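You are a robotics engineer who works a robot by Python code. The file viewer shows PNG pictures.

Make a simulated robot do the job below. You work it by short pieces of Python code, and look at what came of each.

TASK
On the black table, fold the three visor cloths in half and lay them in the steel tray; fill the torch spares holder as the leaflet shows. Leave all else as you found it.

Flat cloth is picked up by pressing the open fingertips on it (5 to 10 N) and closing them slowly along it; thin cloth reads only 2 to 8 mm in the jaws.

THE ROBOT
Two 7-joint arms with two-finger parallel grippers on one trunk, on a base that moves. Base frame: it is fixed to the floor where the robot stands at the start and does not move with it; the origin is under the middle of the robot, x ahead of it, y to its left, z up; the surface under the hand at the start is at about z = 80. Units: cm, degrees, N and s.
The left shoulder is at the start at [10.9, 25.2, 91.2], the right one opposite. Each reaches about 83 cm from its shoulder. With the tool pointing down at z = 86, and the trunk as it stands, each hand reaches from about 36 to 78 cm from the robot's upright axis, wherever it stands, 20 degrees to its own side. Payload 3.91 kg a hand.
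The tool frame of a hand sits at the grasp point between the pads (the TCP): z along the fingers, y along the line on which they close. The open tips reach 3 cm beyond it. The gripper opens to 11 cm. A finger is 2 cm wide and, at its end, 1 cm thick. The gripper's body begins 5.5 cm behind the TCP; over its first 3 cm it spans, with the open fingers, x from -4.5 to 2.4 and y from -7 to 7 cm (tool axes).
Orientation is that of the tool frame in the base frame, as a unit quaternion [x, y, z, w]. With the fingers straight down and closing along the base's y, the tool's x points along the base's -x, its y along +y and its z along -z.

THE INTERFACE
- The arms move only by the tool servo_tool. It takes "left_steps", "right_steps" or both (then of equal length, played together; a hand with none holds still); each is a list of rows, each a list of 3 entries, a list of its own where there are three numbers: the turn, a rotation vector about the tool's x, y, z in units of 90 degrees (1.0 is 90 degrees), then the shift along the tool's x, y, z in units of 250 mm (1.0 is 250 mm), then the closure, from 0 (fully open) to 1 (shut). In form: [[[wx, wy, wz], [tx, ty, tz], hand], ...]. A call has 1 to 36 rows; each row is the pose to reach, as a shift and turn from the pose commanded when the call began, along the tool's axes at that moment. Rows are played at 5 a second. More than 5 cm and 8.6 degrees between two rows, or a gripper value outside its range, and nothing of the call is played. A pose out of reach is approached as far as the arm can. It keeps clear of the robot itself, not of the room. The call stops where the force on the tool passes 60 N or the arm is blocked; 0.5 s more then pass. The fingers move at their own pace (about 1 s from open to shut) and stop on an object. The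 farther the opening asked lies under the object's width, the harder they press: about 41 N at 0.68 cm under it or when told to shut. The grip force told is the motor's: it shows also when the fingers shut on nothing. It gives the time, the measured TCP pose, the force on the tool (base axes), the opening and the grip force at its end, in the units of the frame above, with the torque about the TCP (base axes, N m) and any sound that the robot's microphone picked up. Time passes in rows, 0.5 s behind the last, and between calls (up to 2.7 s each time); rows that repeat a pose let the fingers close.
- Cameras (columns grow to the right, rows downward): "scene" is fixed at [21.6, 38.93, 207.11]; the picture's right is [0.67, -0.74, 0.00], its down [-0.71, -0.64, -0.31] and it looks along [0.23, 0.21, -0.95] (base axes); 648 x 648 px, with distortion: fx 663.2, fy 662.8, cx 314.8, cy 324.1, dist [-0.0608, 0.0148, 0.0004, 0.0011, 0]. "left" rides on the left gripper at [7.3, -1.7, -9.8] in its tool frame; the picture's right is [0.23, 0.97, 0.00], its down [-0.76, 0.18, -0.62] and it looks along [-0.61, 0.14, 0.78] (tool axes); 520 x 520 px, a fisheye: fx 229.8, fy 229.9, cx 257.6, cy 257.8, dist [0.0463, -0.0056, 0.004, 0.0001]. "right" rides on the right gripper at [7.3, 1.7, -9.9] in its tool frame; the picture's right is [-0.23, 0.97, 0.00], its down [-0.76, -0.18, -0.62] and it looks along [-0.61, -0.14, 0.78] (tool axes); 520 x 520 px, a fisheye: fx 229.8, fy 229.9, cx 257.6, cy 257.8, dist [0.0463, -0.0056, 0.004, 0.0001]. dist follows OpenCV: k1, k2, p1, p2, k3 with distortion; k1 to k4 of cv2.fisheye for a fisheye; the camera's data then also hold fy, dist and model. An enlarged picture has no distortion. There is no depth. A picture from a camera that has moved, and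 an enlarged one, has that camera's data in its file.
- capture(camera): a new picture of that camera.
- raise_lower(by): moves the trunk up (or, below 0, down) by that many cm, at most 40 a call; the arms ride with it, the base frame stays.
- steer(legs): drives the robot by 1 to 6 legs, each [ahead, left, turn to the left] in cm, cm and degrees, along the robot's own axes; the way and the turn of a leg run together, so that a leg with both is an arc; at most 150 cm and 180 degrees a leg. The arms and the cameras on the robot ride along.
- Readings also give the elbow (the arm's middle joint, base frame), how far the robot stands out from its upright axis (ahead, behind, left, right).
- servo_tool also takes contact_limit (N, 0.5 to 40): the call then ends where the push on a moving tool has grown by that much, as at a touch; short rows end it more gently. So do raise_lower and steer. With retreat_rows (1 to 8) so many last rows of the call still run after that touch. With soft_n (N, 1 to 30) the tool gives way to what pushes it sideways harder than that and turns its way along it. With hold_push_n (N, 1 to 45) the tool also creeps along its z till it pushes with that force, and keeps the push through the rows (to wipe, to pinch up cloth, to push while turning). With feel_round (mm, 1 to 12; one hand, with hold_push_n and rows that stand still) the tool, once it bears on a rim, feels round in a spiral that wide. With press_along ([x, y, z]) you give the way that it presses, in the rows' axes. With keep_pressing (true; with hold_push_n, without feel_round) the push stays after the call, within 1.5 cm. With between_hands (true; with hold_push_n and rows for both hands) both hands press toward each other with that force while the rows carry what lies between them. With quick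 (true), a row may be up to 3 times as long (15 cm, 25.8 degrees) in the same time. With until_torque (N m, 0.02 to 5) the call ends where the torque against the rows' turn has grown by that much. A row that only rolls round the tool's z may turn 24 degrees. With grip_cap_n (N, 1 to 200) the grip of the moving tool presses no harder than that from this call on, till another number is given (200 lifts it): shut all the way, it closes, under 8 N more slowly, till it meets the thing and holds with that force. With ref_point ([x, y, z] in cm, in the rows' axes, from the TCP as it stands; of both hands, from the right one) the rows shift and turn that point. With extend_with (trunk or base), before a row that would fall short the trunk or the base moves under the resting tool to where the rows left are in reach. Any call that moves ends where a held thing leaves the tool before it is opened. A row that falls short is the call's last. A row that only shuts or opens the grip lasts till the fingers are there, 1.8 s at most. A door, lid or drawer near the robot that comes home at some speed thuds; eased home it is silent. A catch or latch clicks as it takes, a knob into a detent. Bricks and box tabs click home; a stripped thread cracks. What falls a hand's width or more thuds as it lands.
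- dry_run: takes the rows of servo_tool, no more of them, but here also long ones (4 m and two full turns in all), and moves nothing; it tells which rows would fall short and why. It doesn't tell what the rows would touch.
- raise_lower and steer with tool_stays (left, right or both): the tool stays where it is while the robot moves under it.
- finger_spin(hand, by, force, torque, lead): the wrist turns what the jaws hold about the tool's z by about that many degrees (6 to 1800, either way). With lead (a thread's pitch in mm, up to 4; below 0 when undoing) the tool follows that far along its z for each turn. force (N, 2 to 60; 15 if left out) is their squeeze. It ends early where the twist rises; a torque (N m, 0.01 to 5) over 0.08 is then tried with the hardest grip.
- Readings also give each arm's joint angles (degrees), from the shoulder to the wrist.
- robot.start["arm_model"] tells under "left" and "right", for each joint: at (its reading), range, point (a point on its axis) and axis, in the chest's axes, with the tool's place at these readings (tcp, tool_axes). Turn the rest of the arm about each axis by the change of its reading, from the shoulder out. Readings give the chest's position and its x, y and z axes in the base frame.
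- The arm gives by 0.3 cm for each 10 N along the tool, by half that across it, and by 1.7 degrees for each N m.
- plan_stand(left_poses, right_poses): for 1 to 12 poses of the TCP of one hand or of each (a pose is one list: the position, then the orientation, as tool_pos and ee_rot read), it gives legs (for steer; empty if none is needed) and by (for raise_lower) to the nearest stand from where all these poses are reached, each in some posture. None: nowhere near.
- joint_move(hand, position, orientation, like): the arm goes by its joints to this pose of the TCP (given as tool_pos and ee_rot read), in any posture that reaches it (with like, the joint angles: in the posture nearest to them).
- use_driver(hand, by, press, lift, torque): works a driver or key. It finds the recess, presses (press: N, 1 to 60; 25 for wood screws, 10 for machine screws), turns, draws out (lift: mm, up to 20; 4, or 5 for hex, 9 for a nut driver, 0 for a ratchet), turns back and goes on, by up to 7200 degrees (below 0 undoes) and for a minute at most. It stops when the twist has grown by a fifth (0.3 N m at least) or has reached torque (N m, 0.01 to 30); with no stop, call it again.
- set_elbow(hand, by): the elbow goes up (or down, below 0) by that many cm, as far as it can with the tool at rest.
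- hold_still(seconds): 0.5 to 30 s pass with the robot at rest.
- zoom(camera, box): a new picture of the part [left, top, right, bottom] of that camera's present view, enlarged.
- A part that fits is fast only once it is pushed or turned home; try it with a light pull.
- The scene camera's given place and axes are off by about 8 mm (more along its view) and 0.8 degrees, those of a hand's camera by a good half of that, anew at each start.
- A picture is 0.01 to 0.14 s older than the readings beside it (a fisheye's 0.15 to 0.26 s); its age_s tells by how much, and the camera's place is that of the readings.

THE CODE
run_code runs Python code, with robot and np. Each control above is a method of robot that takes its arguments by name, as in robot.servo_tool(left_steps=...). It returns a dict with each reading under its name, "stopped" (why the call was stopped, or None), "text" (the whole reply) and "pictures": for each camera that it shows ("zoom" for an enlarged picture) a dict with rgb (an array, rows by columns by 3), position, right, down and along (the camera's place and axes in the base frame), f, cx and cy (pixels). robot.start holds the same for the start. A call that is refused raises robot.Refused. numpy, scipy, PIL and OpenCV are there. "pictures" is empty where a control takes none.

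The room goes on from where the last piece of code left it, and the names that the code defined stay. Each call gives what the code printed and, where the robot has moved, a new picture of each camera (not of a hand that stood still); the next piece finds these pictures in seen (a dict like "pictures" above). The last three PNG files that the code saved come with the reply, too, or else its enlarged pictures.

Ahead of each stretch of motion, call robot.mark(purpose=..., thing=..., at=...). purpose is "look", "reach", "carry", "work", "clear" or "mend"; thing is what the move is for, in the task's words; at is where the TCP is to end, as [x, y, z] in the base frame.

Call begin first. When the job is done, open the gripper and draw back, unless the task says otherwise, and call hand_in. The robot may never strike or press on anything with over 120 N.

Request:
begin()

```text
The code runs in /workdir/runs/start0.
time_s: 0.0
left_tool_pos: [36.6, 43.8, 96.66]
left_ee_rot: [-0.003, 1.0, 0.003, 0.001]
left_wrist_force: [0.0, 0.0, 0.0]
left_torque: [0.0, 0.0, 0.0]
left_grip_width: 10.99
left_gripper_force: 0.1
left_joint angles: [59.3, 122.3, 4.8, 113.9, 128.4, -98.6, 23.0]
left_elbow: [7.9, 53.19, 109.21]
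right_tool_pos: [48.09, 4.97, 96.49]
right_ee_rot: [-0.003, 1.0, 0.002, 0.002]
right_wrist_force: [0.0, 0.0, 0.0]
right_torque: [0.0, 0.0, 0.0]
right_grip_width: 10.99
right_gripper_force: 0.0
right_joint angles: [158.0, 2.6, -82.2, 77.7, -64.5, 103.5, -100.3]
right_elbow: [40.31, -23.69, 107.0]
trunk travel left (down, up): [-17.4, 34.1]
robot x, y, heading: [-0.43, -0.3, 0.1]
stands out: [53.0, 32.0, 61.0, 31.0]
chest position: [9.36, -0.01, 92.5]
chest axes: [[0.7599, 0.0, -0.65], [0.0, 1.0, 0.0], [0.65, 0.0, 0.7599]]
at 0 s; pictures: scene, right, left
```

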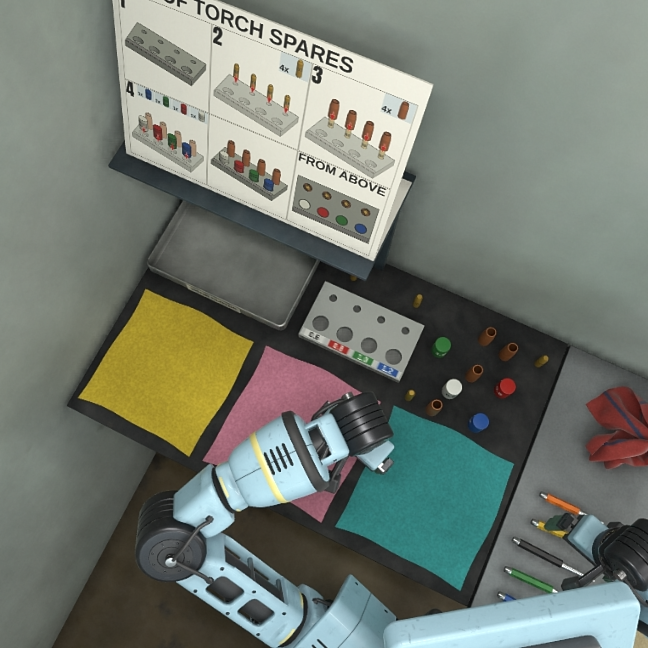

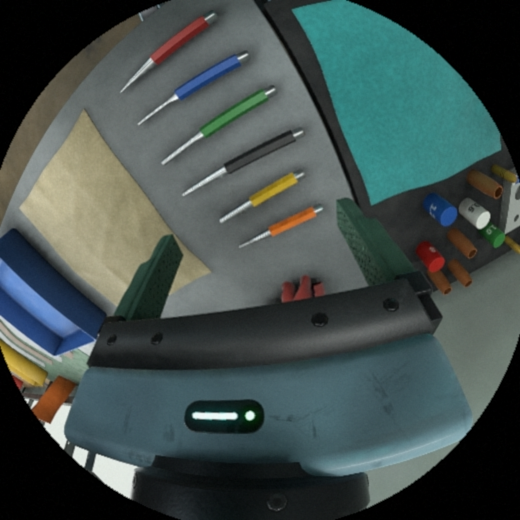

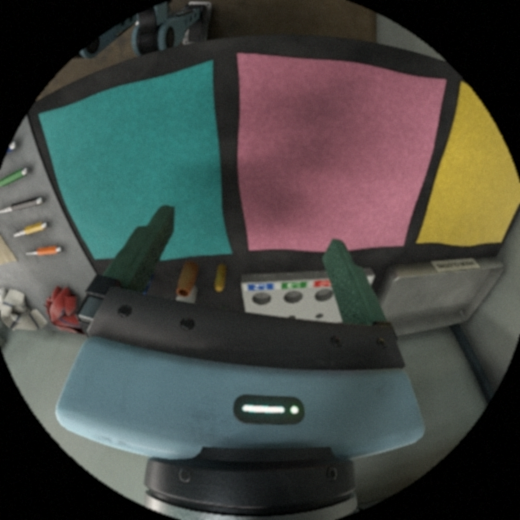

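```python
from PIL import Image
print(robot.start.keys())
for k,v in robot.start['pictures'].items():
    print(k,{a:b for a,b in v.items() if a!='rgb'})
print(robot.start['arm_model'])
def z(cam,box,name):
    r=robot.zoom(camera=cam,box=box)
    p=r['pictures']['zoom']
    Image.fromarray(p['rgb']).save(name)
    return p
z1=z('scene',[110,0,290,180],'a.png')
z2=z('scene',[270,50,450,230],'b.png')
z3=z('scene',[190,120,390,280],'c.png')
print({a:b for a,b in z1.items() if a!='rgb'}, z1['rgb'].shape)
```

```text
dict_keys(['stopped', 'text', 'time_s', 'left_tool_pos', 'left_ee_rot', 'left_wrist_force', 'left_torque', 'left_grip_width', 'left_gripper_force', 'left_joint angles', 'left_elbow', 'right_tool_pos', 'right_ee_rot', 'right_wrist_force', 'right_torque', 'right_grip_width', 'right_gripper_force', 'right_joint angles', 'right_elbow', 'trunk travel left (down, up)', 'robot x, y, heading', 'stands out', 'chest position', 'chest axes', 'pictures', 'arm_model'])
scene {'position': array([ 21.6 ,  38.93, 207.11]), 'right': array([ 0.6709, -0.7416,  0.    ]), 'down': array([-0.7051, -0.6379, -0.3097]), 'along': array([ 0.2296,  0.2078, -0.9508]), 'f': 663.2, 'cx': 314.8, 'cy': 324.1, 'fy': 662.8, 'dist': array([-0.0608,  0.0148,  0.0004,  0.0011,  0.    ]), 'model': 'radial', 'age_s': 0.077}
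right {'position': array([ 40.71,   6.57, 106.17]), 'right': array([0.2206, 0.9753, 0.0032]), 'down': array([ 0.7616, -0.1742,  0.6242]), 'along': array([ 0.6094, -0.1353, -0.7812]), 'f': 229.8, 'cx': 257.6, 'cy': 257.8, 'fy': 229.9, 'dist': array([ 0.0463, -0.0056,  0.004 ,  0.0001]), 'model': 'fisheye', 'age_s': 0.202}
left {'position': array([ 29.29,  42.  , 106.45]), 'right': array([-0.2321,  0.9727,  0.006 ]), 'down': array([0.7601, 0.1775, 0.6251]), 'along': array([ 0.607 ,  0.1496, -0.7806]), 'f': 229.8, 'cx': 257.6, 'cy': 257.8, 'fy': 229.9, 'dist': array([ 0.0463, -0.0056,  0.004 ,  0.0001]), 'model': 'fisheye', 'age_s': 0.257}
{'left': {'at': [59.31, 122.28, 4.81, 113.92, 128.39, -98.64, 23.03], 'range': [[-66.0, 170.0], [-23.0, 147.0], [-147.0, 147.0], [2.0, 144.0], [-164.0, 164.0], [-115.0, 115.0], [-172.0, 172.0]], 'point': [[2.0, 18.2, 0.0], [2.0, 25.2, 0.0], [-2.59, 33.64, 2.72], [-11.94, 53.2, 11.75], [-6.81, 51.69, 20.52], [5.63, 43.68, 35.27], [9.22, 43.71, 31.1]], 'axis': [[0.0, -1.0, 0.0], [0.5104, 0.0, 0.86], [0.4593, -0.8454, -0.2726], [0.7672, 0.5322, -0.3579], [-0.5954, 0.3837, -0.7059], [-0.2897, -0.922, -0.2568], [-0.6514, -0.0067, 0.7587]], 'slides': [False, False, False, False, False, False, False], 'tcp': [18.01, 43.8, 20.85], 'tool_axes': [[-0.7587, -0.0045, -0.6514], [-0.0078, 1.0, 0.0022], [0.6514, 0.0067, -0.7587]]}, 'right': {'at': [158.03, 2.57, -82.19, 77.66, -64.51, 103.47, -100.25], 'range': [[-66.0, 170.0], [-23.0, 147.0], [-147.0, 147.0], [2.0, 144.0], [-164.0, 164.0], [-115.0, 115.0], [-172.0, 172.0]], 'point': [[2.0, -18.2, 0.0], [2.0, -25.2, 0.0], [5.73, -25.65, 9.25], [14.11, -23.72, 31.11], [15.01, -15.08, 36.59], [14.44, 4.92, 42.61], [18.03, 4.94, 38.44]], 'axis': [[0.0, -1.0, 0.0], [0.9274, 0.0, -0.3741], [0.3737, -0.0448,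 0.9265], [-0.9211, -0.1358, 0.3649], [-0.0271, 0.9573, 0.2878], [-0.7471, 0.1719, -0.6422], [0.6523, 0.003, -0.758]], 'slides': [False, False, False, False, False, False, False], 'tcp': [26.83, 4.98, 28.2], 'tool_axes': [[-0.758, -0.0062, -0.6523], [-0.0067, 1.0, -0.0018], [0.6523, 0.003, -0.758]]}}
{'position': array([ 21.6 ,  38.93, 207.11]), 'right': array([ 0.6709, -0.7416,  0.    ]), 'down': array([-0.7051, -0.6379, -0.3097]), 'along': array([ 0.2296,  0.2078, -0.9508]), 'f': 2304.6, 'cx': 730.8, 'cy': 1150.7, 'age_s': 0.077} (648, 648, 3)
at 0 s; pictures: a.png, b.png, c.png
```

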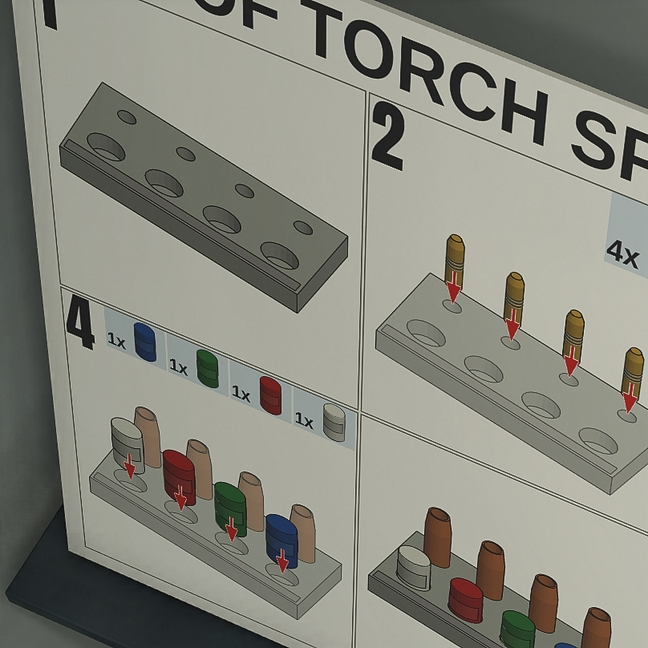

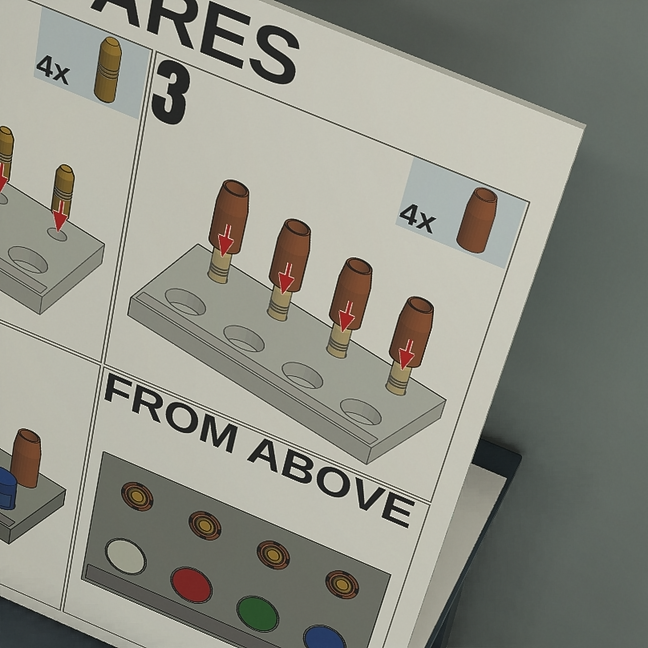

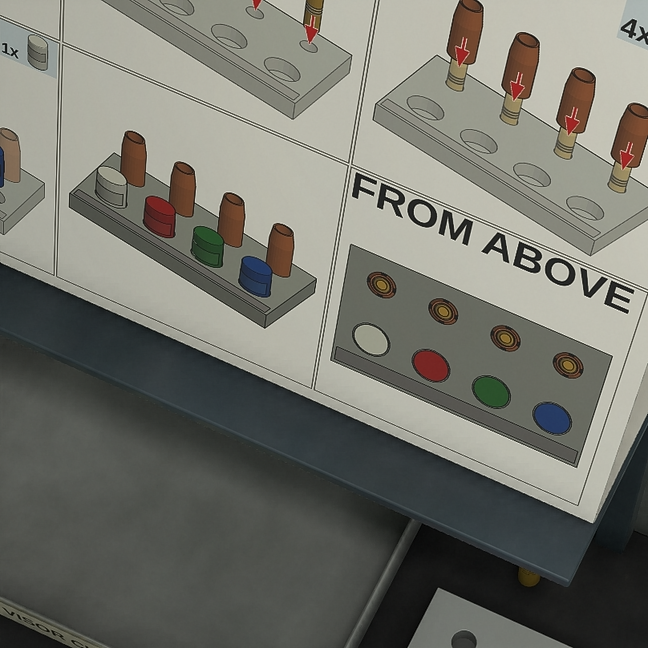

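```python
z4=z('scene',[290,260,440,410],'a.png')
z5=z('scene',[400,290,560,450],'b.png')
z6=z('scene',[135,170,335,370],'c.png')
```

```text
at 0 s; pictures: a.png, b.png, c.png
```

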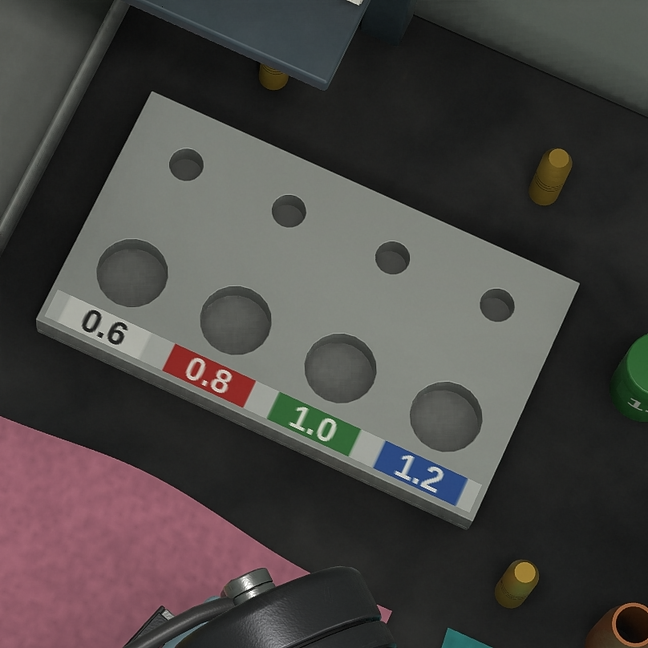

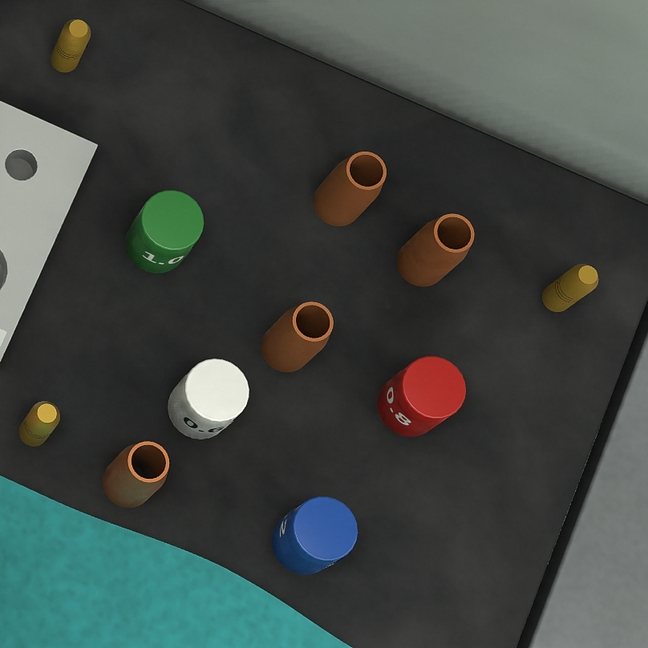

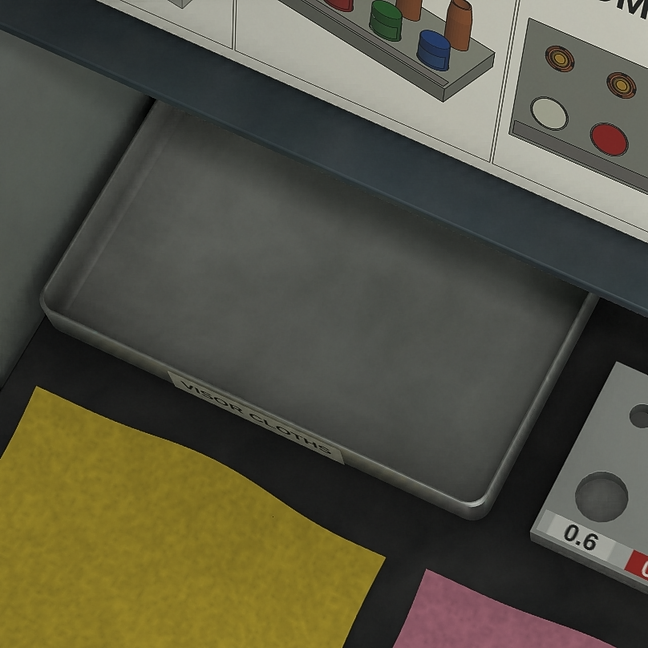

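```python
import cv2
from scipy.spatial.transform import Rotation as Rot
np.set_printoptions(precision=2,suppress=True,linewidth=150)
def camR(p): return np.array([p['right'],p['down'],p['along']],float)
def project(p,P):
    P=np.atleast_2d(np.array(P,float)); X=(P-p['position'])@camR(p).T
    m=p.get('model'); fx=p['f']; fy=p.get('fy',fx)
    if m=='fisheye':
        r=np.hypot(X[:,0],X[:,1]); th=np.arctan2(r,X[:,2]); k=p['dist']
        td=th*(1+k[0]*th**2+k[1]*th**4+k[2]*th**6+k[3]*th**8); s=td/np.maximum(r,1e-9)
        return np.c_[fx*X[:,0]*s+p['cx'],fy*X[:,1]*s+p['cy']]
    x=X[:,0]/X[:,2]; y=X[:,1]/X[:,2]
    if m=='radial':
        k1,k2,p1,p2,k3=p['dist']; r2=x*x+y*y; d=1+k1*r2+k2*r2**2+k3*r2**3
        x,y=x*d+2*p1*x*y+p2*(r2+2*x*x), y*d+p1*(r2+2*y*y)+2*p2*x*y
    return np.c_[fx*x+p['cx'],fy*y+p['cy']]
def ray(p,uv):
    u,v=uv; fx=p['f']; fy=p.get('fy',fx); x=(u-p['cx'])/fx; y=(v-p['cy'])/fy; m=p.get('model')
    if m=='fisheye':
        td=np.hypot(x,y); k=p['dist']; th=td
        for i in range(30): th=td/(1+k[0]*th**2+k[1]*th**4+k[2]*th**6+k[3]*th**8)
        d=np.array([np.sin(th)*x/max(td,1e-9),np.sin(th)*y/max(td,1e-9),np.cos(th)])
    else:
        if m=='radial':
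            K=np.array([[fx,0,p['cx']],[0,fy,p['cy']],[0,0,1]]); x,y=cv2.undistortPoints(np.array([[[u,v]]],float),K,np.array(p['dist']))[0,0]
        d=np.array([x,y,1.])
    d=camR(p).T@d
    return d/np.linalg.norm(d)
def onz(p,uv,zz):
    d=ray(p,uv); o=np.array(p['position']); return o+d*(zz-o[2])/d[2]
def tri(obs):
    A=np.zeros((3,3));b=np.zeros(3)
    for p,uv in obs:
        d=ray(p,uv); M=np.eye(3)-np.outer(d,d); A+=M; b+=M@p['position']
    X=np.linalg.solve(A,b)
    return X,[round(float(np.linalg.norm(np.cross(X-p['position'],ray(p,uv)))),2) for p,uv in obs]
def top(p,zz,xr,yr,s=10,name=None,grid=5):
    # picture: up = +x, left = +y
    H=int((xr[1]-xr[0])*s);W=int((yr[1]-yr[0])*s)
    jj,ii=np.meshgrid(np.arange(W),np.arange(H))
    P=np.c_[xr[1]-ii.ravel()/s,yr[1]-jj.ravel()/s,np.full(ii.size,zz)]
    uv=project(p,P).astype(np.float32)
    im=cv2.remap(np.ascontiguousarray(p['rgb']),uv[:,0].reshape(H,W),uv[:,1].reshape(H,W),cv2.INTER_CUBIC)
    raw=im.copy()
    if grid:
        ov=im.copy()
        for x in np.arange(np.ceil(xr[0]/grid)*grid,xr[1],grid):
            i=int(round((xr[1]-x)*s)); cv2.line(ov,(0,i),(W,i),(255,255,255),1); cv2.putText(im,'%g'%x,(2,i-2),0,0.4,(255,255,0),1); cv2.putText(ov,'%g'%x,(2,i-2),0,0.4,(255,255,0),1)
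        for y in np.arange(np.ceil(yr[0]/grid)*grid,yr[1],grid):
            j=int(round((yr[1]-y)*s)); cv2.line(ov,(j,0),(j,H),(255,255,255),1); cv2.putText(im,'%g'%y,(j+2,12),0,0.4,(255,255,0),1); cv2.putText(ov,'%g'%y,(j+2,12),0,0.4,(255,255,0),1)
        im=cv2.addWeighted(im,0.75,ov,0.25,0)
    if name: Image.fromarray(im).save(name)
    return raw
S0=robot.start['pictures']
_=top(S0['scene'],80,(0,110),(-10,120),8,'a.png',10)
_=top(S0['left'],80,(0,110),(-10,120),8,'b.png',10)
_=top(S0['right'],80,(0,110),(-10,120),8,'c.png',10)
```

```text
at 0 s; pictures: a.png, b.png, c.png
```

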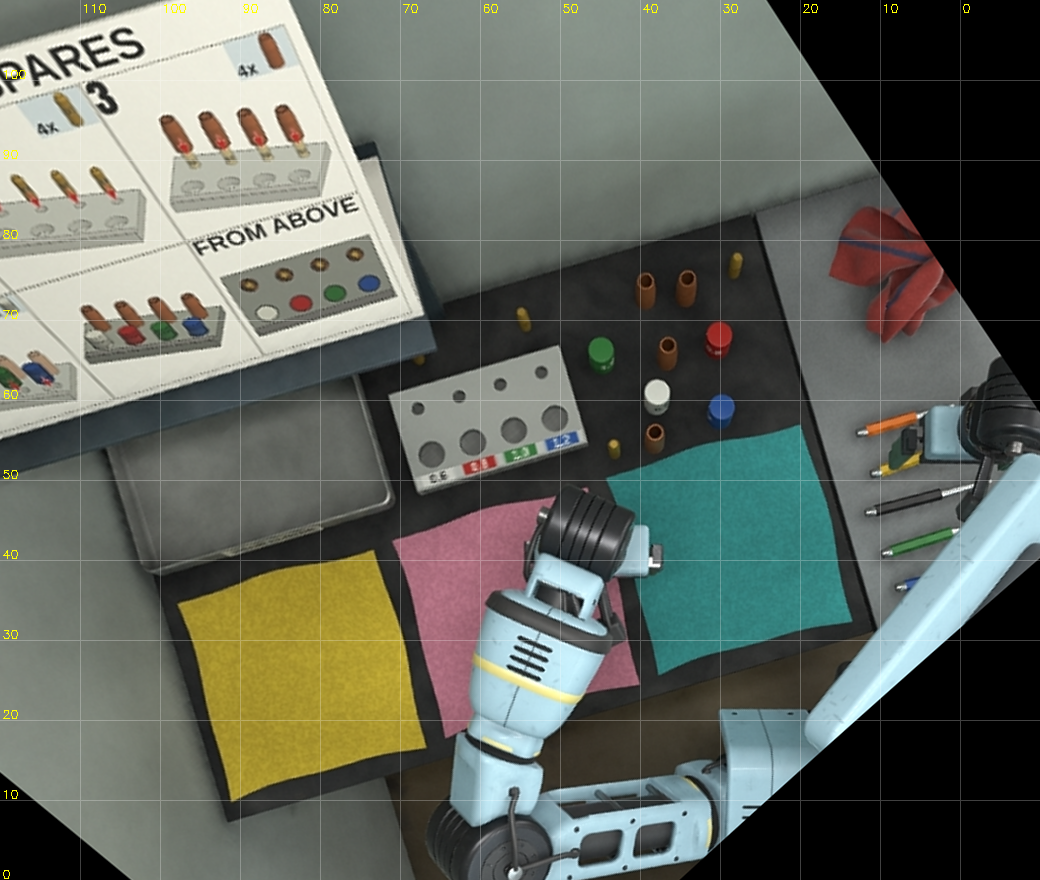

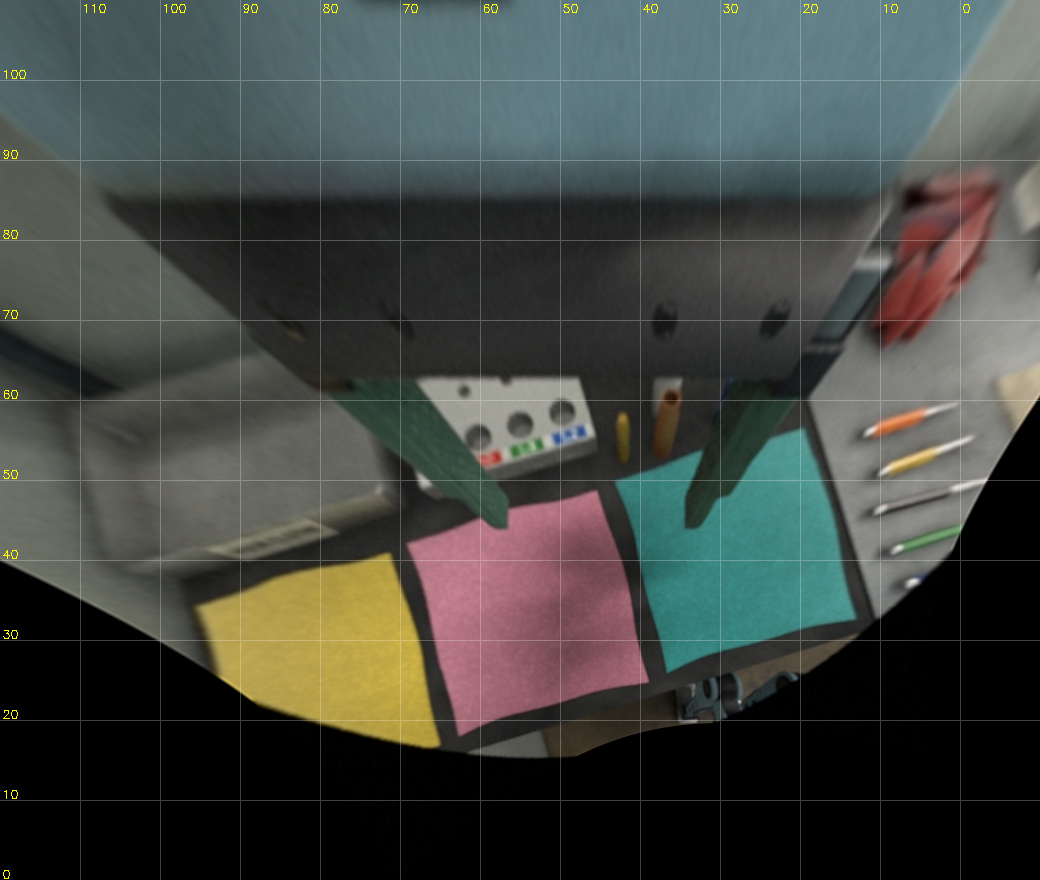

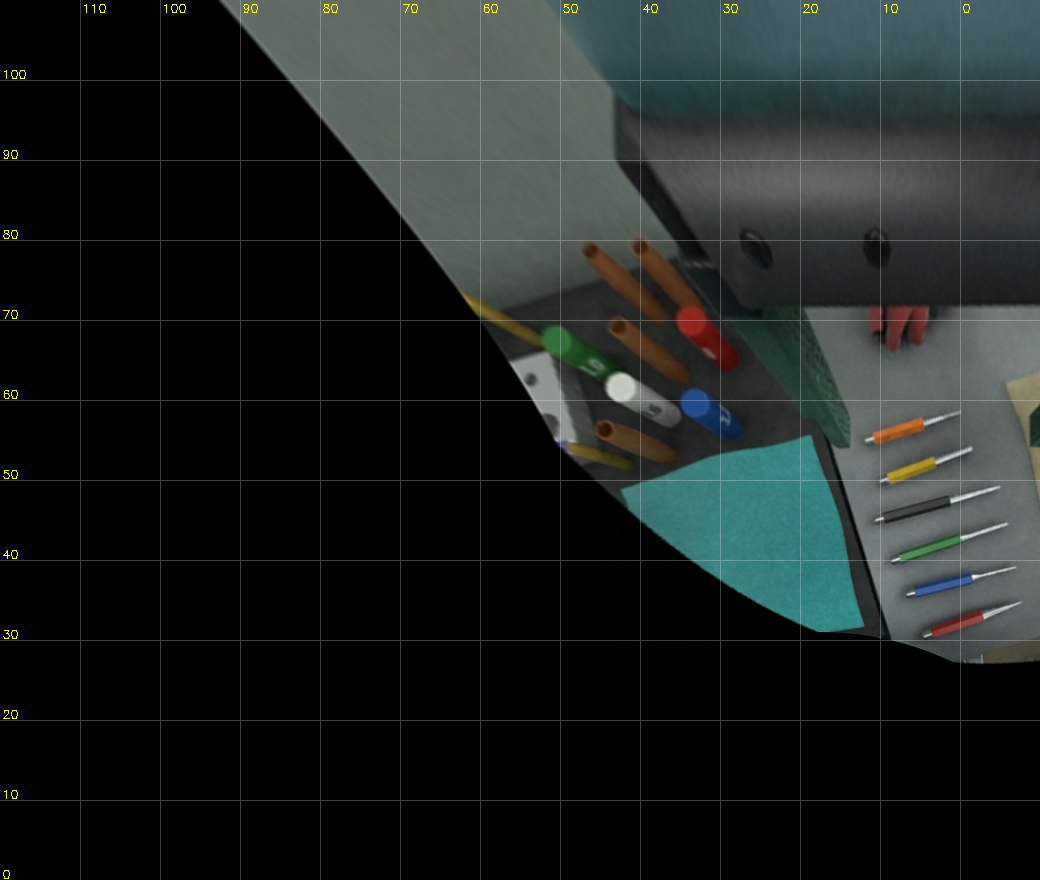

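```python
za=z('left',[340,220,520,460],'a.png')
zb=z('scene',[330,130,470,320],'b.png')
zc=z('scene',[60,100,260,300],'c.png')
```

```text
at 0 s; pictures: a.png, b.png, c.png
```

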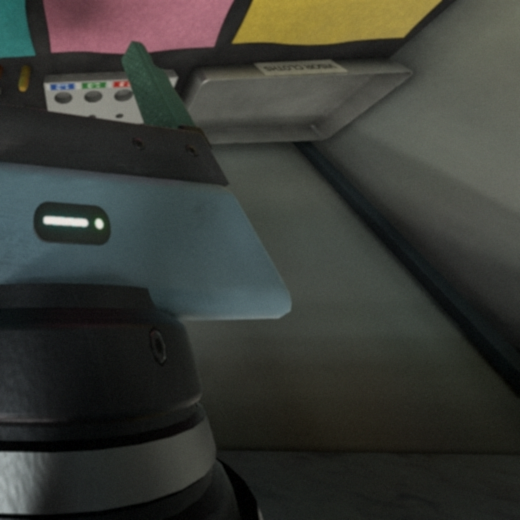

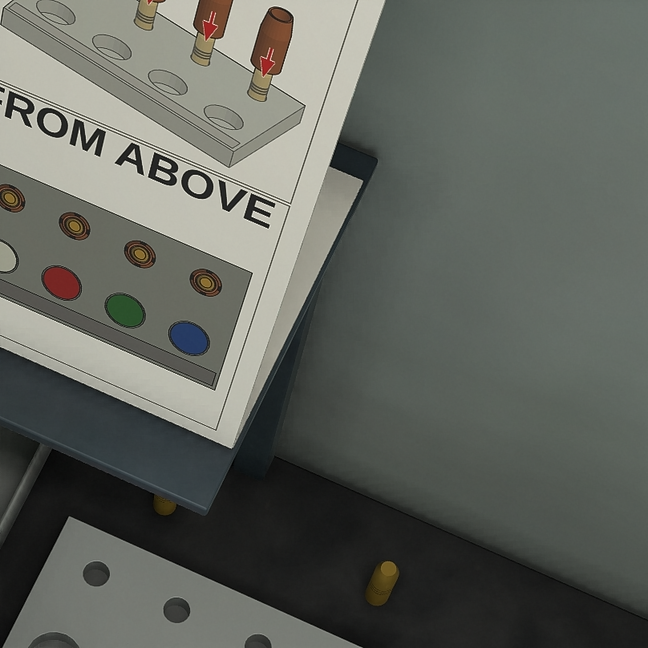

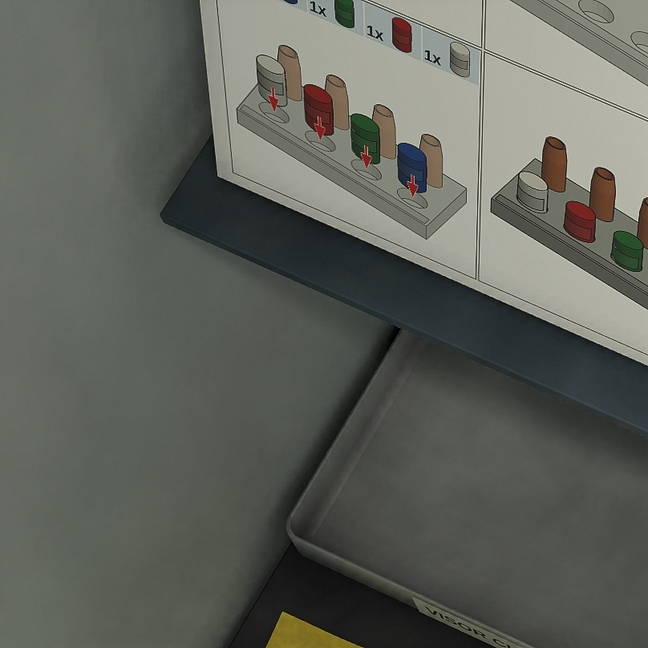

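```python
sc=S0['scene']
C={'FL':(68,405),'FR':(470,606),'BR':(569,346)}
for k,v in C.items(): print(k,onz(sc,v,80))
b1=onz(zb,(275,457),80); b2=onz(zb,(647,620),80); print(b1,b2,np.degrees(np.arctan2(*(b2-b1)[:2]*[1,-1])))
A=np.radians(16.3)
U=np.array([np.cos(A),np.sin(A),0]);V=np.array([-np.sin(A),np.cos(A),0]);Z=np.array([0,0,1.])
def T(P): P=np.array(P,float); return np.array([P@U,P@V,P[2]])
def B(u,v,zz): return u*U+v*V+zz*Z
for k,v in C.items(): print(k,T(onz(sc,v,80)))
print(T(b1),T(b2))
for h in (100,110,115,120,125,130,135,140):
    print(h,'shelf BR',T(onz(zb,(378,160),h)),'FR',T(onz(zb,(206,511),h)),'FL',T(onz(zc,(161,214),h)))
print('post foot',T(onz(zb,(235,472),80)),T(onz(zb,(266,478),80)))
```

```text
FL [ 7.52 91.38 80.  ]
FR [31.53 10.48 80.  ]
BR [83.13 25.73 80.  ]
[72.05 64.61 80.  ] [78.92 41.2  80.  ] 16.374439559075608
FL [32.86 85.59 80.  ]
FR [33.21  1.21 80.  ]
BR [87.01  1.36 80.  ]
[87.28 41.79 80.  ] [87.32 17.39 80.  ]
100 shelf BR [ 96.93  42.2  100.  ] FR [ 74.23  42.11 100.  ] FL [ 74.36  94.71 100.  ]
110 shelf BR [ 90.83  41.18 110.  ] FR [ 70.26  41.1  110.  ] FL [ 70.38  88.79 110.  ]
115 shelf BR [ 87.79  40.67 115.  ] FR [ 68.27  40.6  115.  ] FL [ 68.38  85.83 115.  ]
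120 shelf BR [ 84.74  40.16 120.  ] FR [ 66.28  40.09 120.  ] FL [ 66.39  82.87 120.  ]
125 shelf BR [ 81.69  39.65 125.  ] FR [ 64.3   39.59 125.  ] FL [ 64.4   79.91 125.  ]
130 shelf BR [ 78.65  39.15 130.  ] FR [ 62.31  39.08 130.  ] FL [ 62.4   76.95 130.  ]
135 shelf BR [ 75.6   38.64 135.  ] FR [ 60.32  38.58 135.  ] FL [ 60.41  73.99 135.  ]
140 shelf BR [ 72.55  38.13 140.  ] FR [ 58.33  38.07 140.  ] FL [ 58.42  71.03 140.  ]
post foot [85.3  43.59 80.  ] [85.77 41.72 80.  ]
at 0 s; pictures: none, as the robot has not moved
```

```python
def topT(p,zz,ur,vr,s=10,name=None,grid=5):
    H=int((ur[1]-ur[0])*s);W=int((vr[1]-vr[0])*s)
    jj,ii=np.meshgrid(np.arange(W),np.arange(H))
    P=np.outer(ur[1]-ii.ravel()/s,U)+np.outer(vr[1]-jj.ravel()/s,V)+np.array([0,0,zz])
    uv=project(p,P).astype(np.float32)
    im=cv2.remap(np.ascontiguousarray(p['rgb']),uv[:,0].reshape(H,W),uv[:,1].reshape(H,W),cv2.INTER_CUBIC)
    raw=im.copy()
    if grid:
        ov=im.copy()
        for x in np.arange(np.ceil(ur[0]/grid)*grid,ur[1],grid):
            i=int(round((ur[1]-x)*s)); cv2.line(ov,(0,i),(W,i),(255,255,255),1)
            for q in (im,ov): cv2.putText(q,'%g'%x,(2,i-2),0,0.4,(255,255,0),1)
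        for y in np.arange(np.ceil(vr[0]/grid)*grid,vr[1],grid):
            j=int(round((vr[1]-y)*s)); cv2.line(ov,(j,0),(j,H),(255,255,255),1)
            for q in (im,ov): cv2.putText(q,'%g'%y,(j+2,12),0,0.4,(255,255,0),1)
        im=cv2.addWeighted(im,0.75,ov,0.25,0)
    if name: Image.fromarray(im).save(name)
    return raw
_=topT(sc,80,(28,92),(-4,92),11,'a.png',5)
_=topT(S0['left'],80,(28,92),(-4,92),11,'b.png',5)
for uv in [(55,640),(155,458)]: print('wall foot',T(onz(sc,uv,0)))
print(robot.start['text'])
r=robot.dry_run(left_steps=[[[0,0,0],[0,0,0.2],0]])
print(r)
```

```text
wall foot [-27.22  86.6    0.  ]
wall foot [31.46 86.29  0.  ]
time_s: 0.0
left_tool_pos: [36.6, 43.8, 96.66]
left_ee_rot: [-0.003, 1.0, 0.003, 0.001]
left_wrist_force: [0.0, 0.0, 0.0]
left_torque: [0.0, 0.0, 0.0]
left_grip_width: 10.99
left_gripper_force: 0.1
left_joint angles: [59.3, 122.3, 4.8, 113.9, 128.4, -98.6, 23.0]
left_elbow: [7.9, 53.19, 109.21]
right_tool_pos: [48.09, 4.97, 96.49]
right_ee_rot: [-0.003, 1.0, 0.002, 0.002]
right_wrist_force: [0.0, 0.0, 0.0]
right_torque: [0.0, 0.0, 0.0]
right_grip_width: 10.99
right_gripper_force: 0.0
right_joint angles: [158.0, 2.6, -82.2, 77.7, -64.5, 103.5, -100.3]
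right_elbow: [40.31, -23.69, 107.0]
trunk travel left (down, up): [-17.4, 34.1]
robot x, y, heading: [-0.43, -0.3, 0.1]
stands out: [53.0, 32.0, 61.0, 31.0]
chest position: [9.36, -0.01, 92.5]
chest axes: [[0.7599, 0.0, -0.65], [0.0, 1.0, 0.0], [0.65, 0.0, 0.7599]]
{'stopped': None, 'text': 'every row is in reach', 'every row is in reach': '', 'pictures': {}}
at 0 s; pictures: scene, a.png, b.png
```

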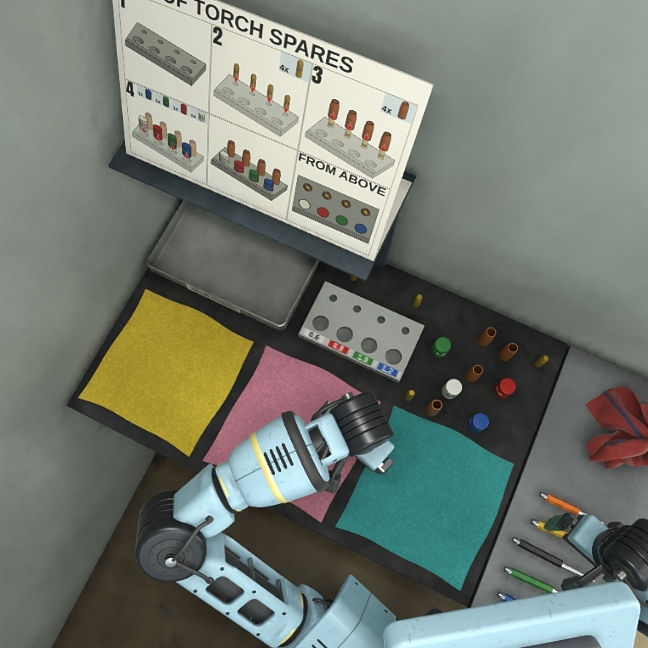

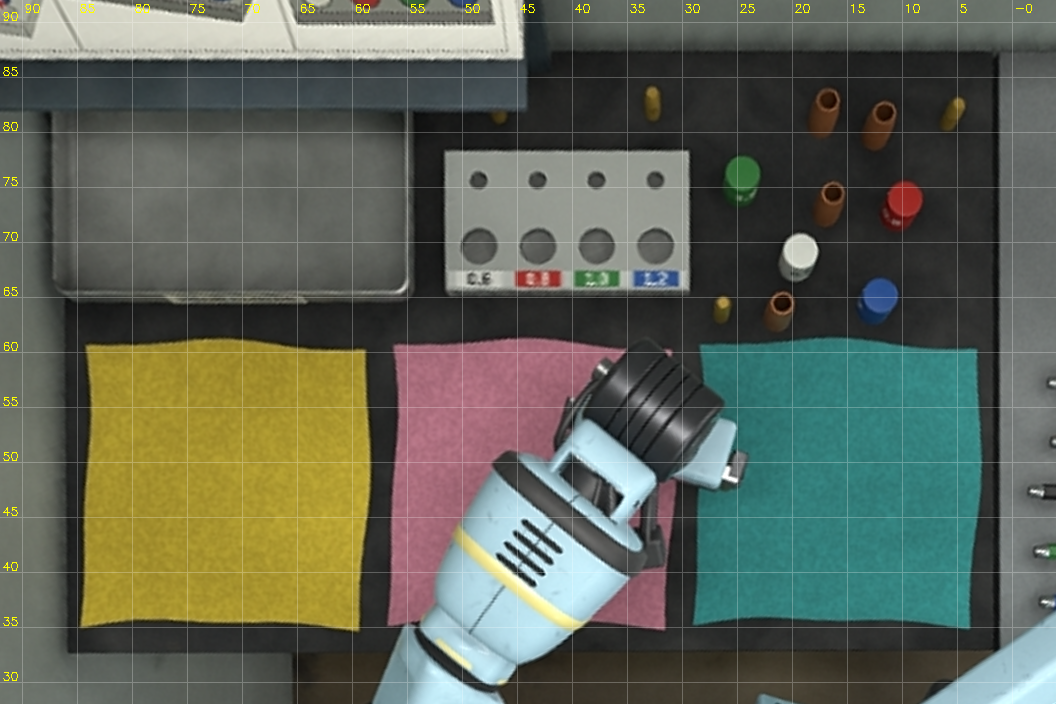

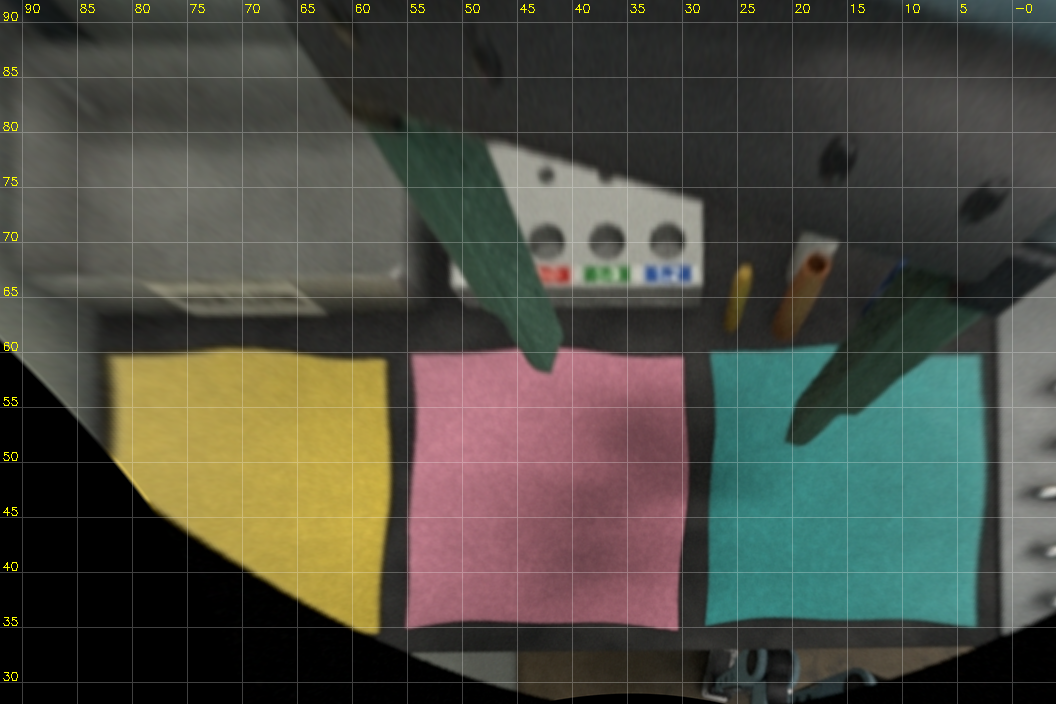

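```python
za=z('left',[40,0,260,120],'a.png')
zb2=z('scene',[100,430,500,648],'b.png')
zc2=z('right',[60,0,300,140],'c.png')
```

```text
at 0 s; pictures: a.png, b.png, c.png
```

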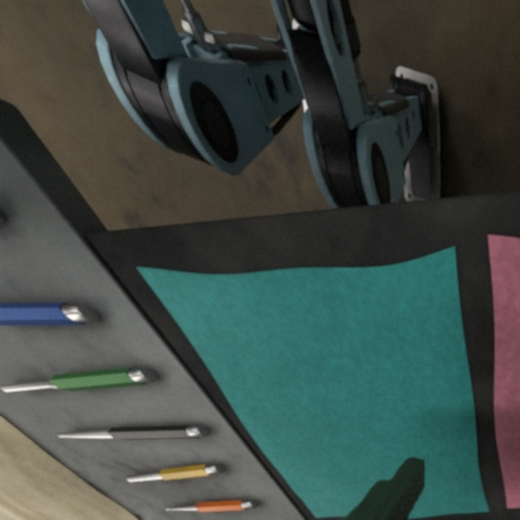

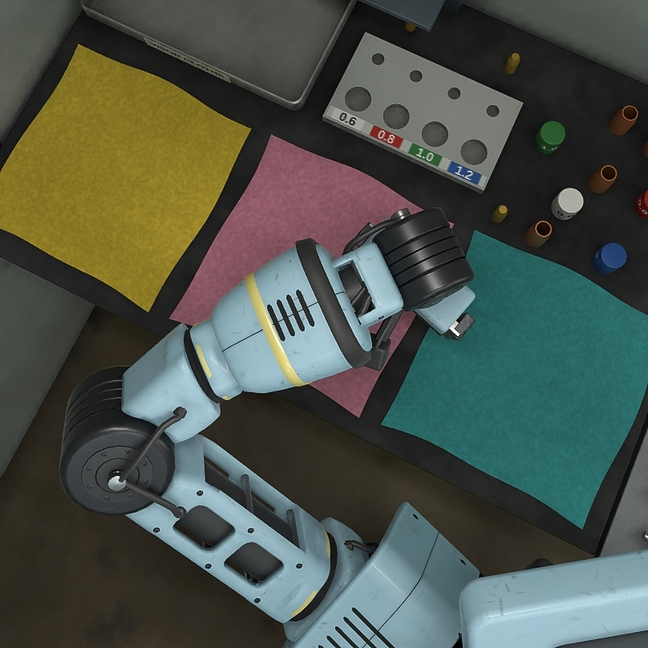

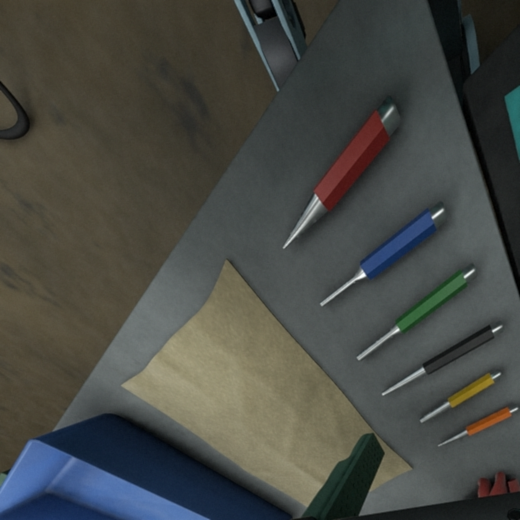

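```python
for uv in [(398,68),(437,75),(440,198)]: print('foot',onz(za,uv,2))
for h in (30,35,40,45,50): print(h,'L knee',onz(za,(345,215),h),'R knee',onz(za,(200,160),h), 'R knee in right cam',onz(zc2,(285,85),h))
for h in (105,115,125,135,145): print(h,'bar',onz(sc,(386,628),h),onz(sc,(632,588),h),onz(sc,(640,640),h))
AM=robot.start['arm_model']
def fk(side,q,full=False):
    m=AM[side]; R=np.eye(3); t=np.zeros(3); pts=[]; axs=[]
    for i in range(7):
        a=np.array(m['axis'][i]); a=a/np.linalg.norm(a); p=np.array(m['point'][i])
        pts.append(R@p+t); axs.append(R@a)
        Ri=Rot.from_rotvec(a*np.radians(q[i]-m['at'][i])).as_matrix()
        t=R@(p-Ri@p)+t; R=R@Ri
    P=R@np.array(m['tcp'])+t; Rt=R@np.array(m['tool_axes']).T
    return (P,Rt,np.array(pts),np.array(axs)) if full else (P,Rt)
st=robot.start
Rc=np.array(st['chest axes']).T; pc=np.array(st['chest position'])
for s in ('left','right'):
    P,Rt,pts,axs=fk(s,st[s+'_joint angles'],True)
    print(Rc@P+pc, st[s+'_tool_pos']); print(Rc@Rt); print(pts@Rc.T+pc)
    P,Rt,pts,axs=fk(s,[0]*7,True); print('zero',P,'\n',Rt,'\n',pts,'\n',axs)
```

```text
foot [-7.94  6.75  2.  ]
foot [-9.15 15.23  2.  ]
foot [ 8.25 16.59  2.  ]
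30 L knee [20.58  4.77 30.  ] R knee [ 19.81 -20.02  30.  ] R knee in right cam [  4.28 -18.4   30.  ]
35 L knee [21.15  7.2  35.  ] R knee [ 20.43 -15.97  35.  ] R knee in right cam [  6.67 -16.76  35.  ]
40 L knee [21.72  9.64 40.  ] R knee [ 21.05 -11.91  40.  ] R knee in right cam [  9.07 -15.12  40.  ]
45 L knee [22.29 12.07 45.  ] R knee [21.67 -7.85 45.  ] R knee in right cam [ 11.46 -13.48  45.  ]
50 L knee [22.86 14.51 50.  ] R knee [22.29 -3.8  50.  ] R knee in right cam [ 13.85 -11.84  50.  ]
105 bar [ 19.27  23.19 105.  ] [ 47.24  -0.27 105.  ] [ 42.18  -5.2  105.  ]
115 bar [ 19.5   24.73 115.  ] [ 44.73   3.57 115.  ] [ 40.16  -0.88 115.  ]
125 bar [ 19.73  26.27 125.  ] [ 42.22   7.41 125.  ] [ 38.15   3.44 125.  ]
135 bar [ 19.96  27.81 135.  ] [ 39.71  11.25 135.  ] [ 36.13   7.77 135.  ]
145 bar [ 20.18  29.35 145.  ] [ 37.2   15.09 145.  ] [ 34.12  12.09 145.  ]
[36.61 43.79 96.64] [36.6, 43.8, 96.66]
[[-1.   -0.    0.  ]
 [-0.    1.    0.01]
 [-0.    0.01 -1.  ]]
[[ 10.88  18.19  91.2 ]
 [ 10.88  25.19  91.2 ]
 [  9.16  33.63  96.25]
 [  7.92  53.18 109.2 ]
 [ 17.52  51.68 112.53]
 [ 36.57  43.68 115.65]
 [ 36.59  43.7  110.14]]
zero [  2.    25.22 -83.  ] 
 [[-1. -0. -0.]
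 [-0.  1.  0.]
 [ 0.  0. -1.]] 
 [[  2.    18.2    0.  ]
 [  2.    25.2    0.  ]
 [  2.    25.2   -9.98]
 [  5.    25.2  -33.28]
 [  2.    25.21 -43.1 ]
 [  2.    25.22 -63.99]
 [  2.01  25.21 -69.5 ]] 
 [[ 0. -1.  0.]
 [ 1.  0.  0.]
 [-0. -0.  1.]
 [-0. -1. -0.]
 [ 0. -0.  1.]
 [ 0. -1. -0.]
 [ 0. -0.  1.]]
[48.08  4.94 96.46] [48.09, 4.97, 96.49]
[[-1.   -0.01  0.  ]
 [-0.01  1.    0.  ]
 [-0.    0.   -1.  ]]
[[ 10.88 -18.21  91.2 ]
 [ 10.88 -25.21  91.2 ]
 [ 19.73 -25.67  95.8 ]
 [ 40.31 -23.75 106.95]
 [ 44.56 -15.11 110.53]
 [ 48.04   4.9  115.47]
 [ 48.05   4.91 109.97]]
zero [  2.   -25.19 -83.  ] 
 [[-1.  0.  0.]
 [ 0.  1.  0.]
 [-0.  0. -1.]] 
 [[  2.   -18.2    0.  ]
 [  2.   -25.2    0.  ]
 [  2.   -25.2   -9.98]
 [  5.01 -25.2  -33.28]
 [  2.01 -25.2  -43.11]
 [  2.01 -25.19 -64.  ]
 [  2.   -25.19 -69.5 ]] 
 [[ 0. -1.  0.]
 [-1.  0. -0.]
 [ 0.  0. -1.]
 [-0. -1.  0.]
 [ 0.  0. -1.]
 [-0. -1.  0.]
 [ 0.  0. -1.]]
at 0 s; pictures: none, as the robot has not moved
```

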